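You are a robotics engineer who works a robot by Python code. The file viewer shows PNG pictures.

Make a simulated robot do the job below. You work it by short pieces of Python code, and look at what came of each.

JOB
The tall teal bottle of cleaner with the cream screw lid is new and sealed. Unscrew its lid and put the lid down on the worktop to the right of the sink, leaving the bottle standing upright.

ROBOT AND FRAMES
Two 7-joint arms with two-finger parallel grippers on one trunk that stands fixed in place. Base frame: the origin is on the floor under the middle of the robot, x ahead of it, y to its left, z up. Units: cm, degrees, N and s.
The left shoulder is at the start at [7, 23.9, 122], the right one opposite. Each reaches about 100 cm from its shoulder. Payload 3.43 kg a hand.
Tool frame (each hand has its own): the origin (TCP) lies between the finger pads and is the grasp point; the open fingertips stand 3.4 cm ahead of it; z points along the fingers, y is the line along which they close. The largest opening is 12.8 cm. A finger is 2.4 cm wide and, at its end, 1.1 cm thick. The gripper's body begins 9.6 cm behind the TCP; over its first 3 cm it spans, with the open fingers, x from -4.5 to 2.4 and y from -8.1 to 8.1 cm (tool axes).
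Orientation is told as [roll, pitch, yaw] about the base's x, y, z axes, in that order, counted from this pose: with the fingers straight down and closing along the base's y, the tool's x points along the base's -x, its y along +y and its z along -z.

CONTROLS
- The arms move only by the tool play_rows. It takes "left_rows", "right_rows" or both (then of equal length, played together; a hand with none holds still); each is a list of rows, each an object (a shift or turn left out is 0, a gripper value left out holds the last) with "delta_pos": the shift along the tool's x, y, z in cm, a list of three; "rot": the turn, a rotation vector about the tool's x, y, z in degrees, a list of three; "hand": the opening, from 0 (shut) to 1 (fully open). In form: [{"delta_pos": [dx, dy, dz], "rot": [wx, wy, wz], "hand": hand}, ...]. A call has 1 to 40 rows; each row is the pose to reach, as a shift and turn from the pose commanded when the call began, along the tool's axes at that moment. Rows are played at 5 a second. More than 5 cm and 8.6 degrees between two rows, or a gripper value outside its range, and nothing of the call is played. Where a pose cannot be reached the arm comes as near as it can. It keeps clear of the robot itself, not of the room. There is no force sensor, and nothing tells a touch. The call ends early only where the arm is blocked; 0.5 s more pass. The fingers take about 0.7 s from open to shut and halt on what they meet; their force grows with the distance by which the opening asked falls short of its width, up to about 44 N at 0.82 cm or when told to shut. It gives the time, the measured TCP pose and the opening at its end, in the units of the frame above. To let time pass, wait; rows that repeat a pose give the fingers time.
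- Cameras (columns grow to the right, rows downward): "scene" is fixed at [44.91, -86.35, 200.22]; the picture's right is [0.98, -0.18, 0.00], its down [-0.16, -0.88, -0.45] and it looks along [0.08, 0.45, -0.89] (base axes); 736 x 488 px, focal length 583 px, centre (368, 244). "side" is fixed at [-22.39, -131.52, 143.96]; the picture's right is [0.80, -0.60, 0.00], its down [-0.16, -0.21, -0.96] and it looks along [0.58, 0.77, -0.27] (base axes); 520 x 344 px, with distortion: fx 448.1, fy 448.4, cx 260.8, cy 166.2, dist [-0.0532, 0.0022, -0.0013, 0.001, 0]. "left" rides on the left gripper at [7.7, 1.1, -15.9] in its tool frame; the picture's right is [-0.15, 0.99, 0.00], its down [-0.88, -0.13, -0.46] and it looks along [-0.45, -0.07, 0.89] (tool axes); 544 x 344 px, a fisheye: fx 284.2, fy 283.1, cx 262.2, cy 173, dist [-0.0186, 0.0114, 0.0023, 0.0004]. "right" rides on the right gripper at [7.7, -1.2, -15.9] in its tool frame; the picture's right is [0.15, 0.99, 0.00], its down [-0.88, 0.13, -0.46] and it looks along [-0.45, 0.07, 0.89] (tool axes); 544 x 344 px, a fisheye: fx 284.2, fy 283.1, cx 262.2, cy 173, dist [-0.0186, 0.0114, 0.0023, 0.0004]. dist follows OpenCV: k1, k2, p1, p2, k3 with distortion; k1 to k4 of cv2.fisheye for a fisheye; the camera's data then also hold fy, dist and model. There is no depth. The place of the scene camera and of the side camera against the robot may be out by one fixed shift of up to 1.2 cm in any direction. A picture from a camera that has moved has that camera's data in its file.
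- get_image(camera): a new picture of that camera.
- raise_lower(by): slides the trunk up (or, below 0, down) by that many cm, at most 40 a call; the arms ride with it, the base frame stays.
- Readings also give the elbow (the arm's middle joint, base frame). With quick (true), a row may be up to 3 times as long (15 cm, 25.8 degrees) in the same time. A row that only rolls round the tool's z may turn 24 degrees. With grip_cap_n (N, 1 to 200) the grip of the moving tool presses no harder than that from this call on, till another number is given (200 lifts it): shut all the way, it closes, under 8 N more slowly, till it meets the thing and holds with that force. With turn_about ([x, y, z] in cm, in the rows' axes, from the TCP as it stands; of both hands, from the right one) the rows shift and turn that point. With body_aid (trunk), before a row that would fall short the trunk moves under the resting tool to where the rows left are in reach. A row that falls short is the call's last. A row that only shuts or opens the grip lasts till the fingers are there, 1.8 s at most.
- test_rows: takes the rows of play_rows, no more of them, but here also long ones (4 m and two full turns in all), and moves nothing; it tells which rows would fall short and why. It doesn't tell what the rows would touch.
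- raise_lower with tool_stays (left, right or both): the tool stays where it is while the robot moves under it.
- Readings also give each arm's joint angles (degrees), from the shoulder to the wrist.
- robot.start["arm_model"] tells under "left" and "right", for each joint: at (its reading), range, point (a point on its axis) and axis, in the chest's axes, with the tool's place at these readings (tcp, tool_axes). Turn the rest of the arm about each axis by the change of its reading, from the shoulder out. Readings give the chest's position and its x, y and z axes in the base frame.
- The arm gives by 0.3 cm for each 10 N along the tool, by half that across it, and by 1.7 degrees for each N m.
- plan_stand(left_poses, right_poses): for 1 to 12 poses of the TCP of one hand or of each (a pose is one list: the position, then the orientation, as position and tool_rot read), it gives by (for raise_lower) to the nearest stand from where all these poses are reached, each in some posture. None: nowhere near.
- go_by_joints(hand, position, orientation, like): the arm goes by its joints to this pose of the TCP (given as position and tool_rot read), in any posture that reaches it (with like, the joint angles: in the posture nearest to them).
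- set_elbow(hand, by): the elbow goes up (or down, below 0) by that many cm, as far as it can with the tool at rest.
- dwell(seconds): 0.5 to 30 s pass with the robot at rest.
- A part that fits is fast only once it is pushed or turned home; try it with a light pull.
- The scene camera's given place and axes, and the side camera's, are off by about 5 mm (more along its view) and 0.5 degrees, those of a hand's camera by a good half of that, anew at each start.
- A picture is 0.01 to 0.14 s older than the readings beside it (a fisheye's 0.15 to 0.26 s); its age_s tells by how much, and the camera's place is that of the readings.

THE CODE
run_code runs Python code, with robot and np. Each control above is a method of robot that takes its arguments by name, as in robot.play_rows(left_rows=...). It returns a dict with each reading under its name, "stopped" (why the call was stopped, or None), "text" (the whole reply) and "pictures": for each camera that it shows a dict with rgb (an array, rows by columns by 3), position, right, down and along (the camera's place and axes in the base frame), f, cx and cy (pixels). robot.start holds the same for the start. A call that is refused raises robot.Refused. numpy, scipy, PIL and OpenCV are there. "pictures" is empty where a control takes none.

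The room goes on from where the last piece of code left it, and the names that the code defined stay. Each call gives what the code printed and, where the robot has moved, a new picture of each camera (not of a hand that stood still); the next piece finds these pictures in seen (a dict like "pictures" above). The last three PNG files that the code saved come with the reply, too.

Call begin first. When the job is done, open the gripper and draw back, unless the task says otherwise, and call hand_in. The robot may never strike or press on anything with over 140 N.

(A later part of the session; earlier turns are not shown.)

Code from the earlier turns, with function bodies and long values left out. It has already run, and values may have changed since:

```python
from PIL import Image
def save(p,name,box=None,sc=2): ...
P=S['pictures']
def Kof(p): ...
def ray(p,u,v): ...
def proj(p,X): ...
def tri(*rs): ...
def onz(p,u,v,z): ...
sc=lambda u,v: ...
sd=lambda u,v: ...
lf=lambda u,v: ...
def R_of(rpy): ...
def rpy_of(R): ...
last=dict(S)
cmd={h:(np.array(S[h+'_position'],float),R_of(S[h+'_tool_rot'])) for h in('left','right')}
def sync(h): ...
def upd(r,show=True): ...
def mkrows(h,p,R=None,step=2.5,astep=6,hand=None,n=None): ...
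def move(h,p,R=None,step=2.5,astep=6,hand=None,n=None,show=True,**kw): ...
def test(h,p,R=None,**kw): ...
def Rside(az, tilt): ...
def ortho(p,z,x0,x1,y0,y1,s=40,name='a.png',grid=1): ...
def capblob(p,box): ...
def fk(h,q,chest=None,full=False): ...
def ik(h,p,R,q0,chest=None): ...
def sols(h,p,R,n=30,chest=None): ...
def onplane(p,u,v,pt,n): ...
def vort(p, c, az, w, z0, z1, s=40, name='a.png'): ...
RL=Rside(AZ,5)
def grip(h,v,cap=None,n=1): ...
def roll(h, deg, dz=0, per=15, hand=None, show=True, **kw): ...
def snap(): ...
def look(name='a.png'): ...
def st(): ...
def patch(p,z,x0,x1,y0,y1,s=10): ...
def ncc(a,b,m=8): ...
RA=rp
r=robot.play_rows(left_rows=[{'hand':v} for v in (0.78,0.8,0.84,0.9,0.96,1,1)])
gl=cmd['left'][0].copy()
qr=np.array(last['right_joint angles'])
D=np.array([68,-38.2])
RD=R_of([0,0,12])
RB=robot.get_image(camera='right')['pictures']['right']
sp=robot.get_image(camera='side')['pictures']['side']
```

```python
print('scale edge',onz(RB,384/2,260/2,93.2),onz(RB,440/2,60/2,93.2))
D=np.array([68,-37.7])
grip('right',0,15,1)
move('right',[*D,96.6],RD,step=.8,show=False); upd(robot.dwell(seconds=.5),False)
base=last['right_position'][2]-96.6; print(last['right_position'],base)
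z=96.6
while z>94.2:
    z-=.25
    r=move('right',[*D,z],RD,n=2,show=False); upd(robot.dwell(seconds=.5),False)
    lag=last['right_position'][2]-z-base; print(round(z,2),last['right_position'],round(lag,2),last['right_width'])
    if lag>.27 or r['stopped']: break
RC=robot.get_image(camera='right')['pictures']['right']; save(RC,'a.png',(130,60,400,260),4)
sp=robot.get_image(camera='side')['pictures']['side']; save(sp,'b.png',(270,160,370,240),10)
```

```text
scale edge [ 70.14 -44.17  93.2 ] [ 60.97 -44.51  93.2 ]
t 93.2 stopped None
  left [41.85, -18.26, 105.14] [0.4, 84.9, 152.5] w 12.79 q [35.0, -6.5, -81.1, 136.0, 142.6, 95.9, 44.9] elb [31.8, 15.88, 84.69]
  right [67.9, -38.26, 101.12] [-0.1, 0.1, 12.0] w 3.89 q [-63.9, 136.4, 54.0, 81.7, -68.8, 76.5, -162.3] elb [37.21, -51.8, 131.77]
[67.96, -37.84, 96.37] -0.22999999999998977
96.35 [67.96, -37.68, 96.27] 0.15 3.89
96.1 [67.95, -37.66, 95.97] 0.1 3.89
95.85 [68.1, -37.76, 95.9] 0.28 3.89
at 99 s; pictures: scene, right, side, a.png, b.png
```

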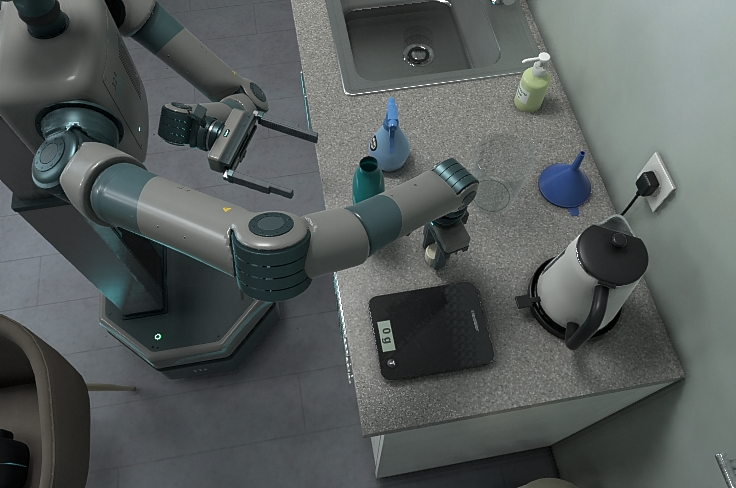

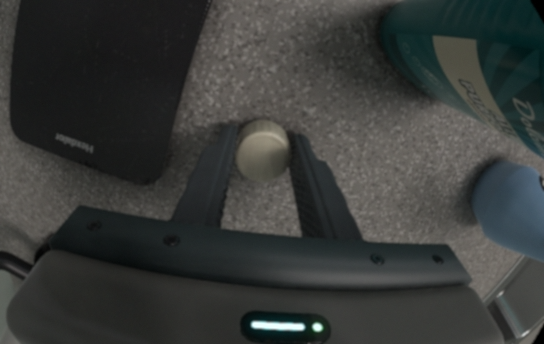

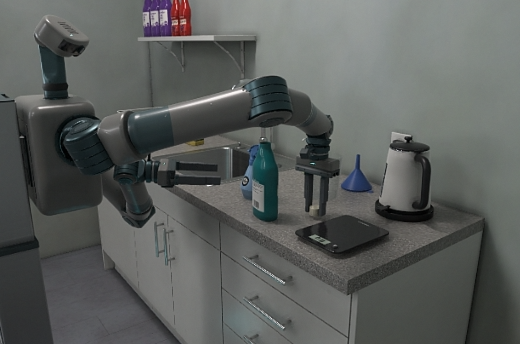

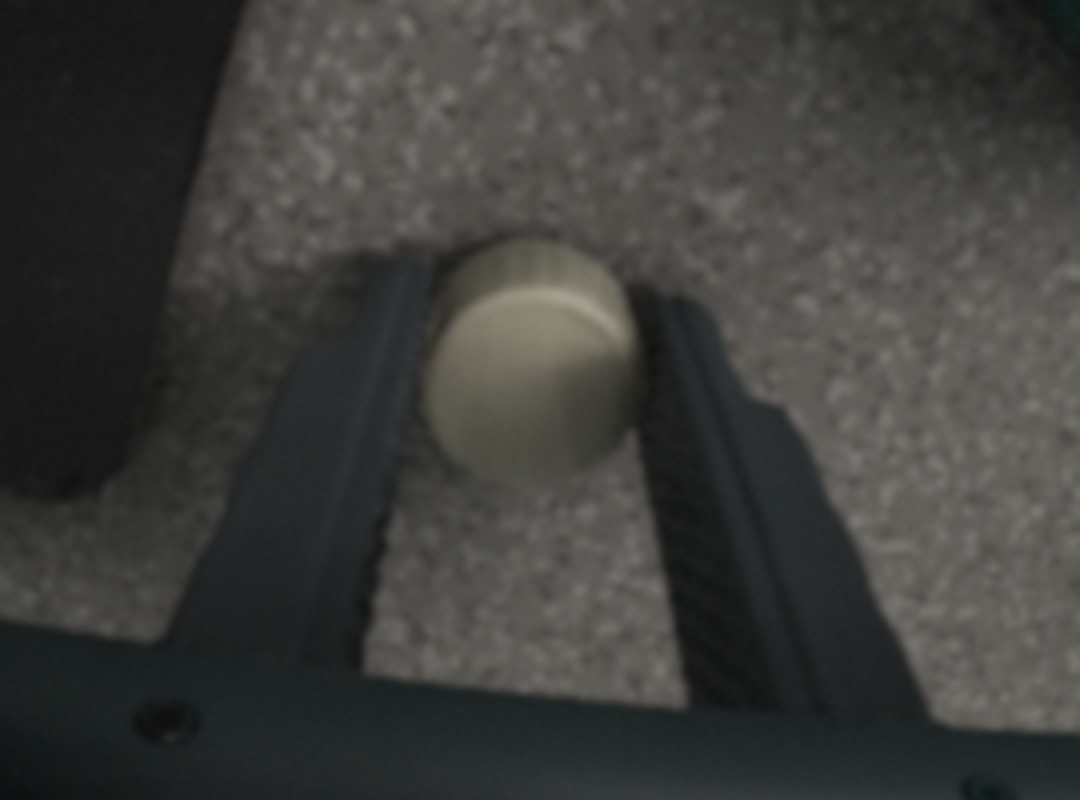

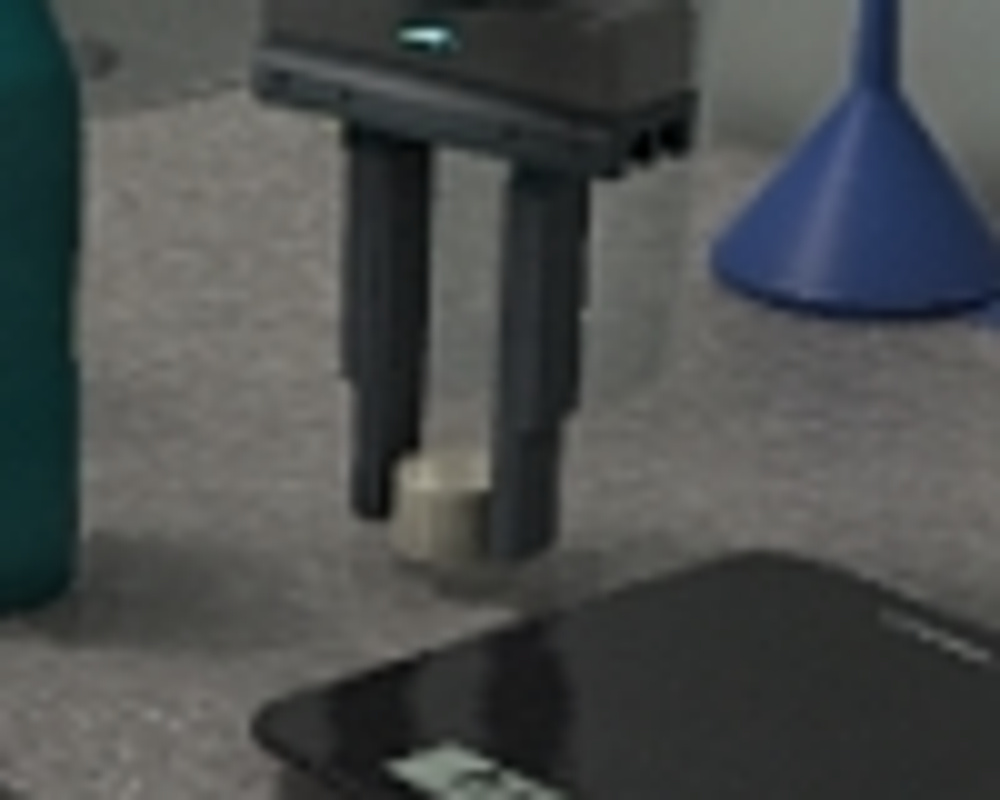

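```python
def zfit(a,b):
    out=[]
    for z in np.arange(89.5,93.1,.5):
        s1=ncc(patch(a,z,62,66,-42.5,-38.5,20),patch(b,z,62,66,-42.5,-38.5,20),14); s2=ncc(patch(a,z,66,71,-30,-25,20),patch(b,z,66,71,-30,-25,20),14)
        print(z,s1[0],s2[0],s1[1]/2,s2[1]/2,(s1[1]-s2[1])/2)
zfit(RA,RC)
hist=[]
while z>94.3:
    z-=.25
    r=move('right',[*D,z],RD,n=2,show=False); upd(robot.dwell(seconds=.5),False)
    lag=last['right_position'][2]-z
    p=robot.get_image(camera='right')['pictures']['right']; hist.append((z,p))
    print(round(z,2),last['right_position'],last['right_tool_rot'],round(lag,2),last['right_width'])
    if lag>.25 or r['stopped']: break
save(p,'a.png',(130,60,400,260),4)
sp=robot.get_image(camera='side')['pictures']['side']; save(sp,'b.png',(270,160,370,240),10)
```

```text
89.5 0.93 0.86 [-0.05  0.05] [0.05 0.25] [-0.1 -0.2]
90.0 0.93 0.89 [-0.1   0.05] [-0.05  0.2 ] [-0.05 -0.15]
90.5 0.93 0.88 [-0.15  0.05] [-0.1   0.05] [-0.05  0.  ]
91.0 0.92 0.87 [-0.15  0.05] [-0.2  -0.05] [0.05 0.1 ]
91.5 0.92 0.86 [-0.2  0.1] [-0.3 -0.2] [0.1 0.3]
92.0 0.92 0.86 [-0.25  0.1 ] [-0.4 -0.3] [0.15 0.4 ]
92.5 0.9 0.82 [-0.3  0.1] [-0.5  -0.45] [0.2  0.55]
93.0 0.88 0.8 [-0.35  0.1 ] [-0.6 -0.6] [0.25 0.7 ]
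95.6 [67.99, -37.89, 95.52] [0.4, 0.1, 12.0] -0.08 3.89
95.35 [68.11, -37.7, 95.36] [0.4, 0.1, 12.0] 0.01 3.89
95.1 [67.96, -37.59, 95.08] [0.4, 0.1, 12.0] -0.02 3.89
94.85 [67.96, -37.69, 94.85] [0.4, 0.1, 12.0] 0.0 3.89
94.6 [67.96, -37.52, 94.8] [0.5, 0.1, 12.0] 0.2 3.89
94.35 [67.99, -37.47, 94.78] [0.5, 0.1, 12.0] 0.43 3.89
at 107 s; pictures: scene, right, side, a.png, b.png
```

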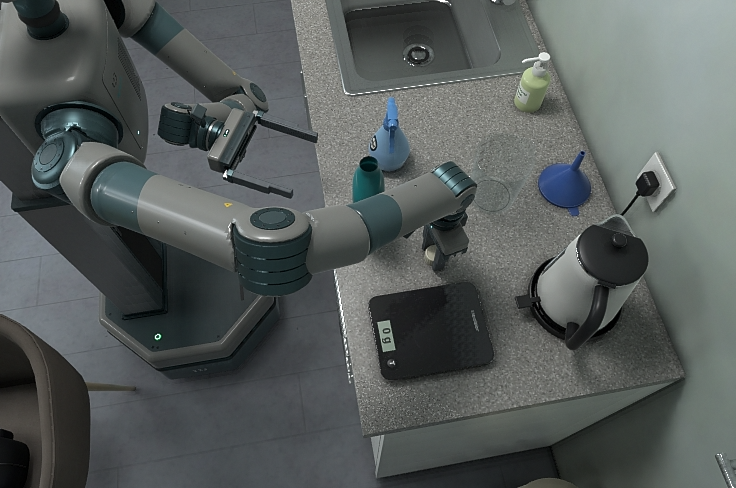

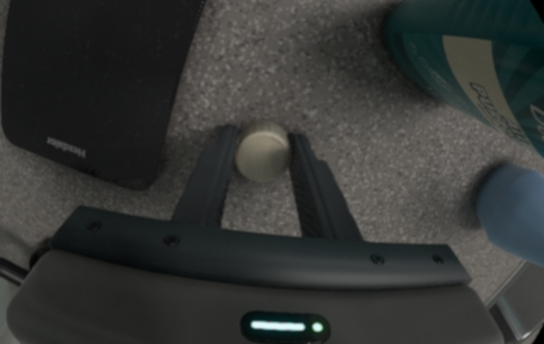

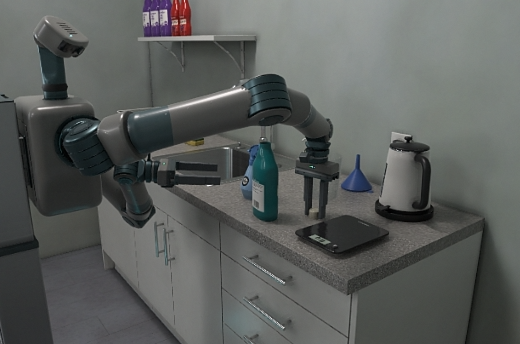

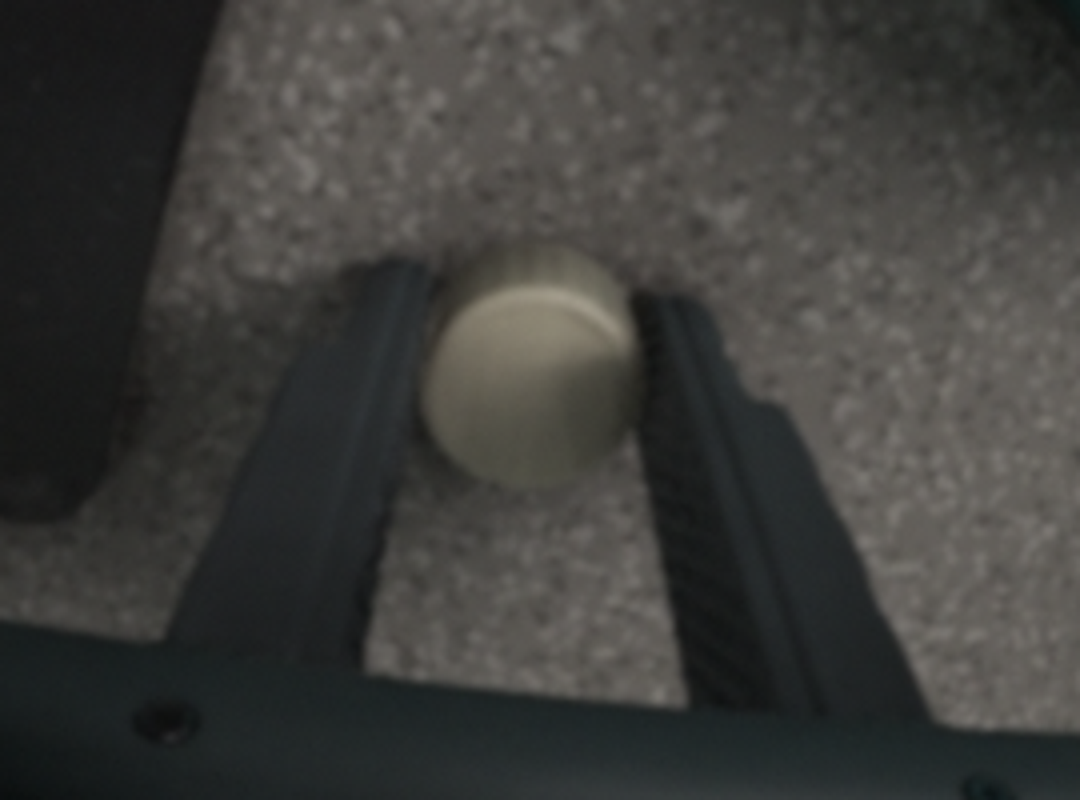

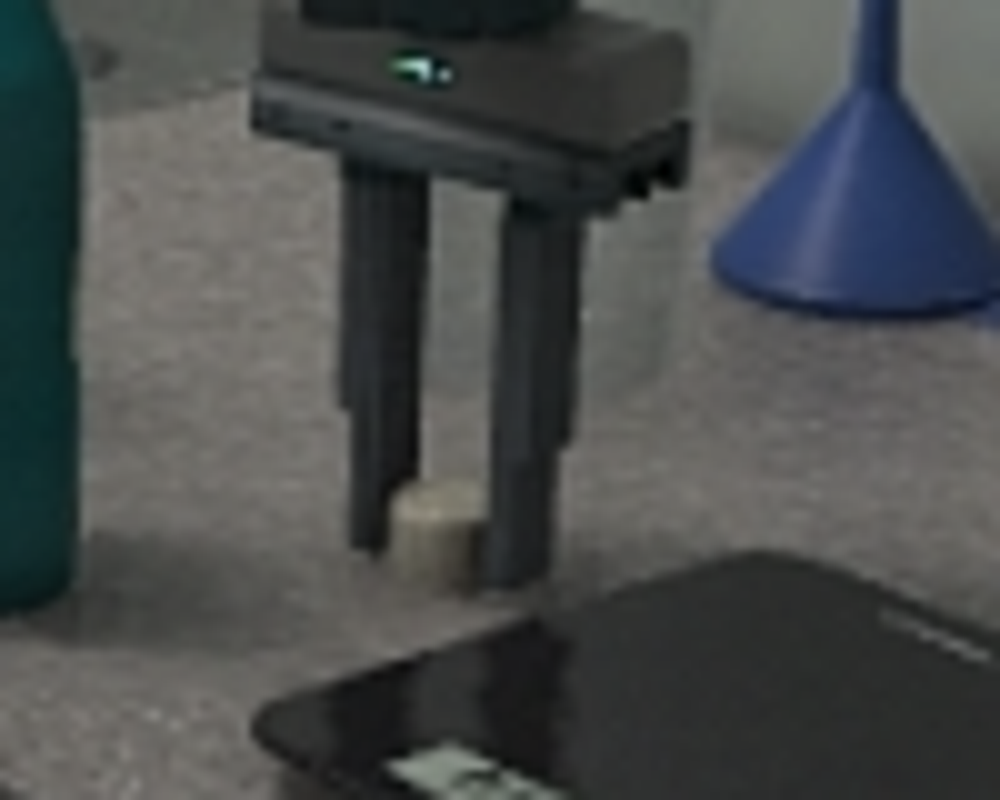

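```python
move('right',[*D,94.8],RD,n=2,show=False)
r=robot.play_rows(right_rows=[{'hand':v} for v in (0.33,0.38,0.44,0.46,0.46)]); upd(r)
test('right',[*D,116],RD,step=1.5)
if last['right_width']>5.2:
    move('right',[*D,99],RD,step=.8,show=False)
    move('right',[*D,116],RD,step=2)
robot.dwell(seconds=.5)
RE=robot.get_image(camera='right')['pictures']['right']; save(RE,'a.png',None,2)
```

```text
t 109.2 stopped None
  left [41.99, -18.17, 105.08] [0.3, 84.9, 152.5] w 12.79 q [35.0, -6.6, -81.0, 136.1, 142.7, 96.1, 44.7] elb [31.33, 15.78, 84.78]
  right [68.03, -37.67, 94.7] [0.2, -0.1, 12.0] w 5.9 q [-65.8, 138.9, 46.0, 82.5, -66.7, 66.5, -162.6] elb [38.87, -50.08, 130.74]
every row is in reach
t 113.1 stopped None
  left [41.97, -18.18, 105.09] [0.1, 84.9, 152.3] w 12.79 q [35.1, -6.6, -80.9, 136.0, 142.8, 96.1, 44.7] elb [31.33, 15.78, 84.78]
  right [67.94, -37.86, 115.88] [0.2, -0.2, 12.0] w 5.9 q [-50.5, 141.7, 49.7, 73.5, -57.6, 87.0, -168.5] elb [35.73, -48.26, 139.78]
at 114 s; pictures: scene, right, side, a.png
```

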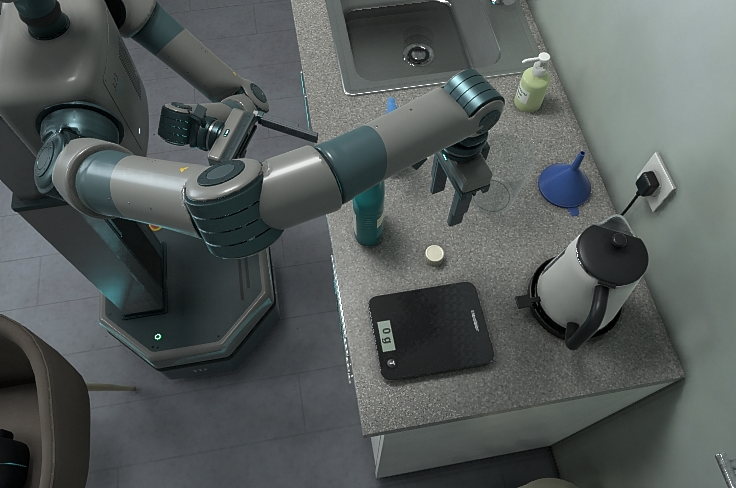

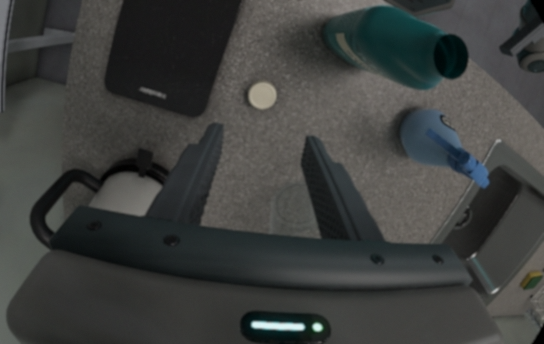

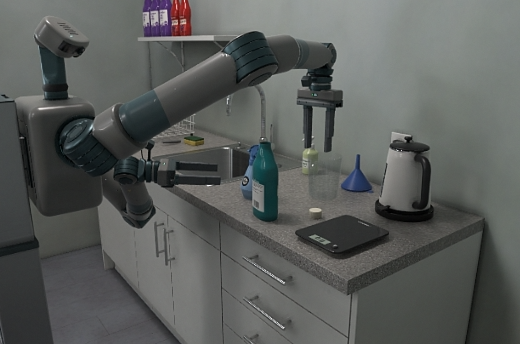

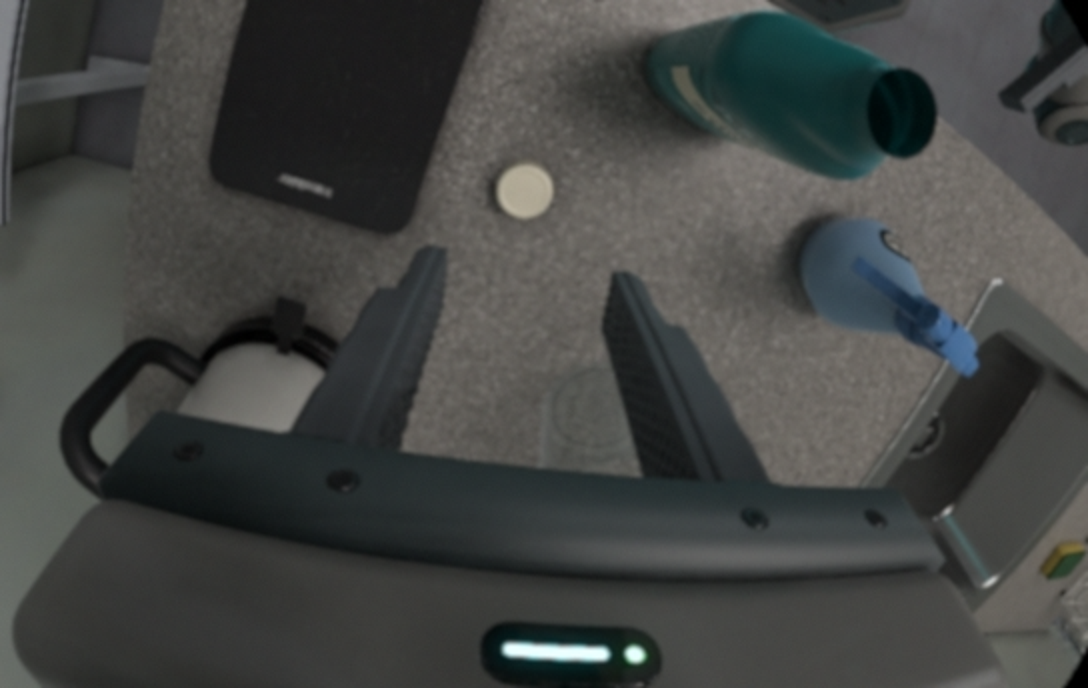

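```python
upd(robot.raise_lower(by=14)); sync('left'); sync('right')
rows,_=mkrows('right',[38,-50,134],R_of([0,0,0])); t=robot.test_rows(right_rows=rows)['text']; print(t)
if 'every row' in t: move('right',[38,-50,134],R_of([0,0,0]),hand=1,grip_cap_n=200)
upd(robot.dwell(seconds=2),False)
a=robot.get_image(camera='scene')['pictures']['scene']; b=robot.get_image(camera='side')['pictures']['side']
im=np.hstack([P['scene']['rgb'][30:420,310:690],a['rgb'][30:420,310:690]]); Image.fromarray(im).resize((1520,780),Image.BICUBIC).save('a.png')
im=np.hstack([P['side']['rgb'][115:270,220:450],b['rgb'][115:270,220:450]]); Image.fromarray(im).resize((1380,465),Image.BICUBIC).save('b.png')
```

```text
t 115.7 stopped None
  left [41.89, -17.86, 118.98] [0.3, 84.9, 152.5] w 12.79 q [35.1, -6.5, -81.1, 136.0, 142.7, 96.1, 45.0] elb [31.69, 16.26, 98.49]
  right [67.9, -37.73, 129.69] [0.2, -0.1, 12.0] w 5.9 q [-50.7, 141.6, 50.0, 73.8, -57.9, 87.0, -168.2] elb [35.64, -48.54, 153.58]
every row is in reach
t 119.1 stopped None
  left [41.78, -18.05, 119.11] [0.4, 85.0, 152.5] w 12.79 q [35.1, -6.2, -81.0, 136.0, 142.9, 95.8, 45.2] elb [31.67, 15.95, 99.02]
  right [38.25, -50.01, 133.97] [0.2, 0.2, 0.0] w 12.78 q [-10.2, 102.4, 42.2, 114.9, -63.9, 112.2, -144.2] elb [11.44, -65.23, 143.66]
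at 121 s; pictures: scene, right, left, side, a.png, b.png
```

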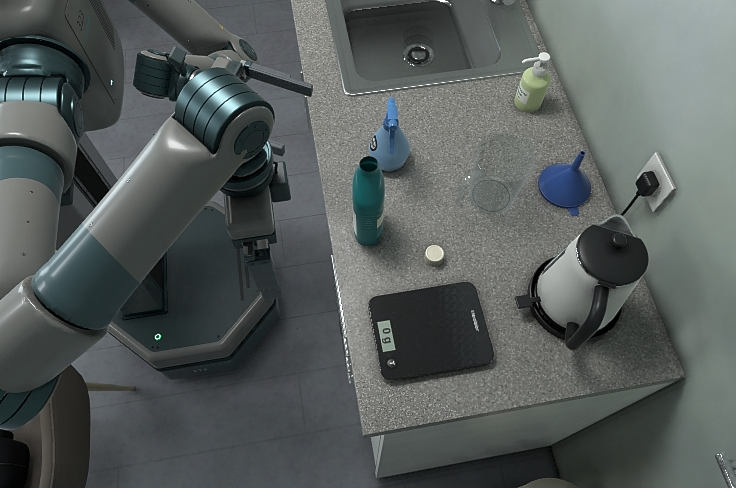

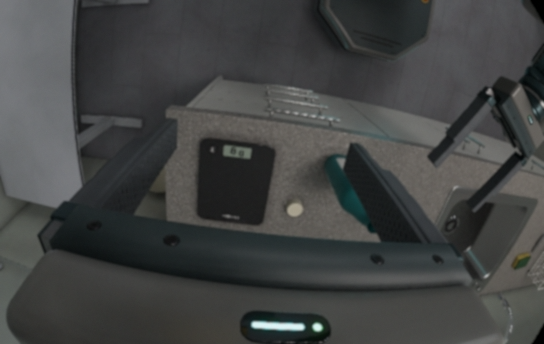

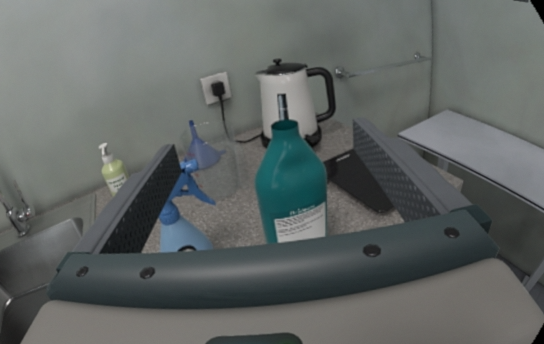

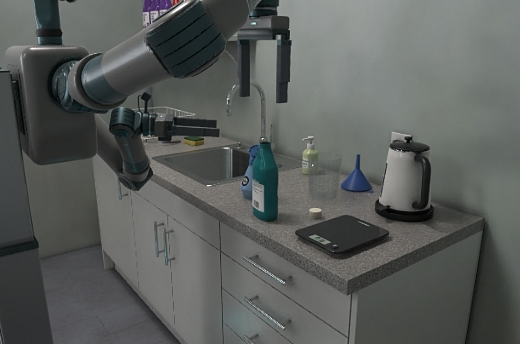

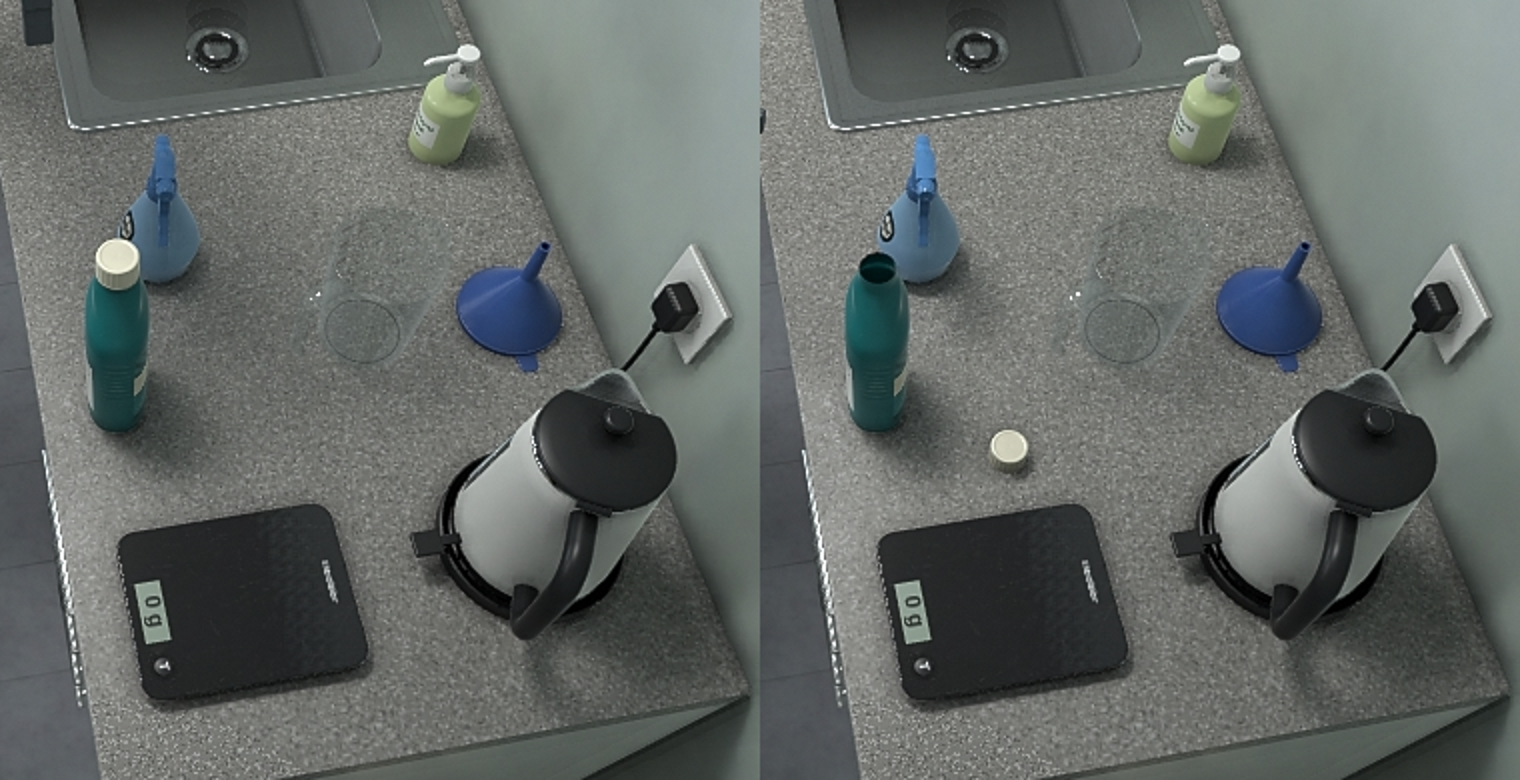

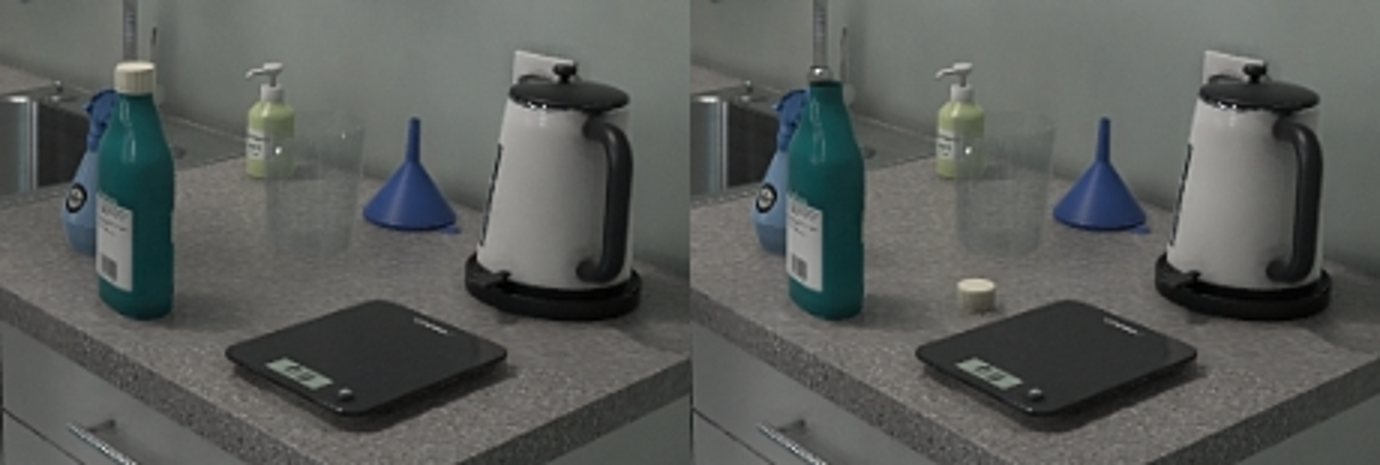

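Request:
hand_in()

```text
Handed in.
```

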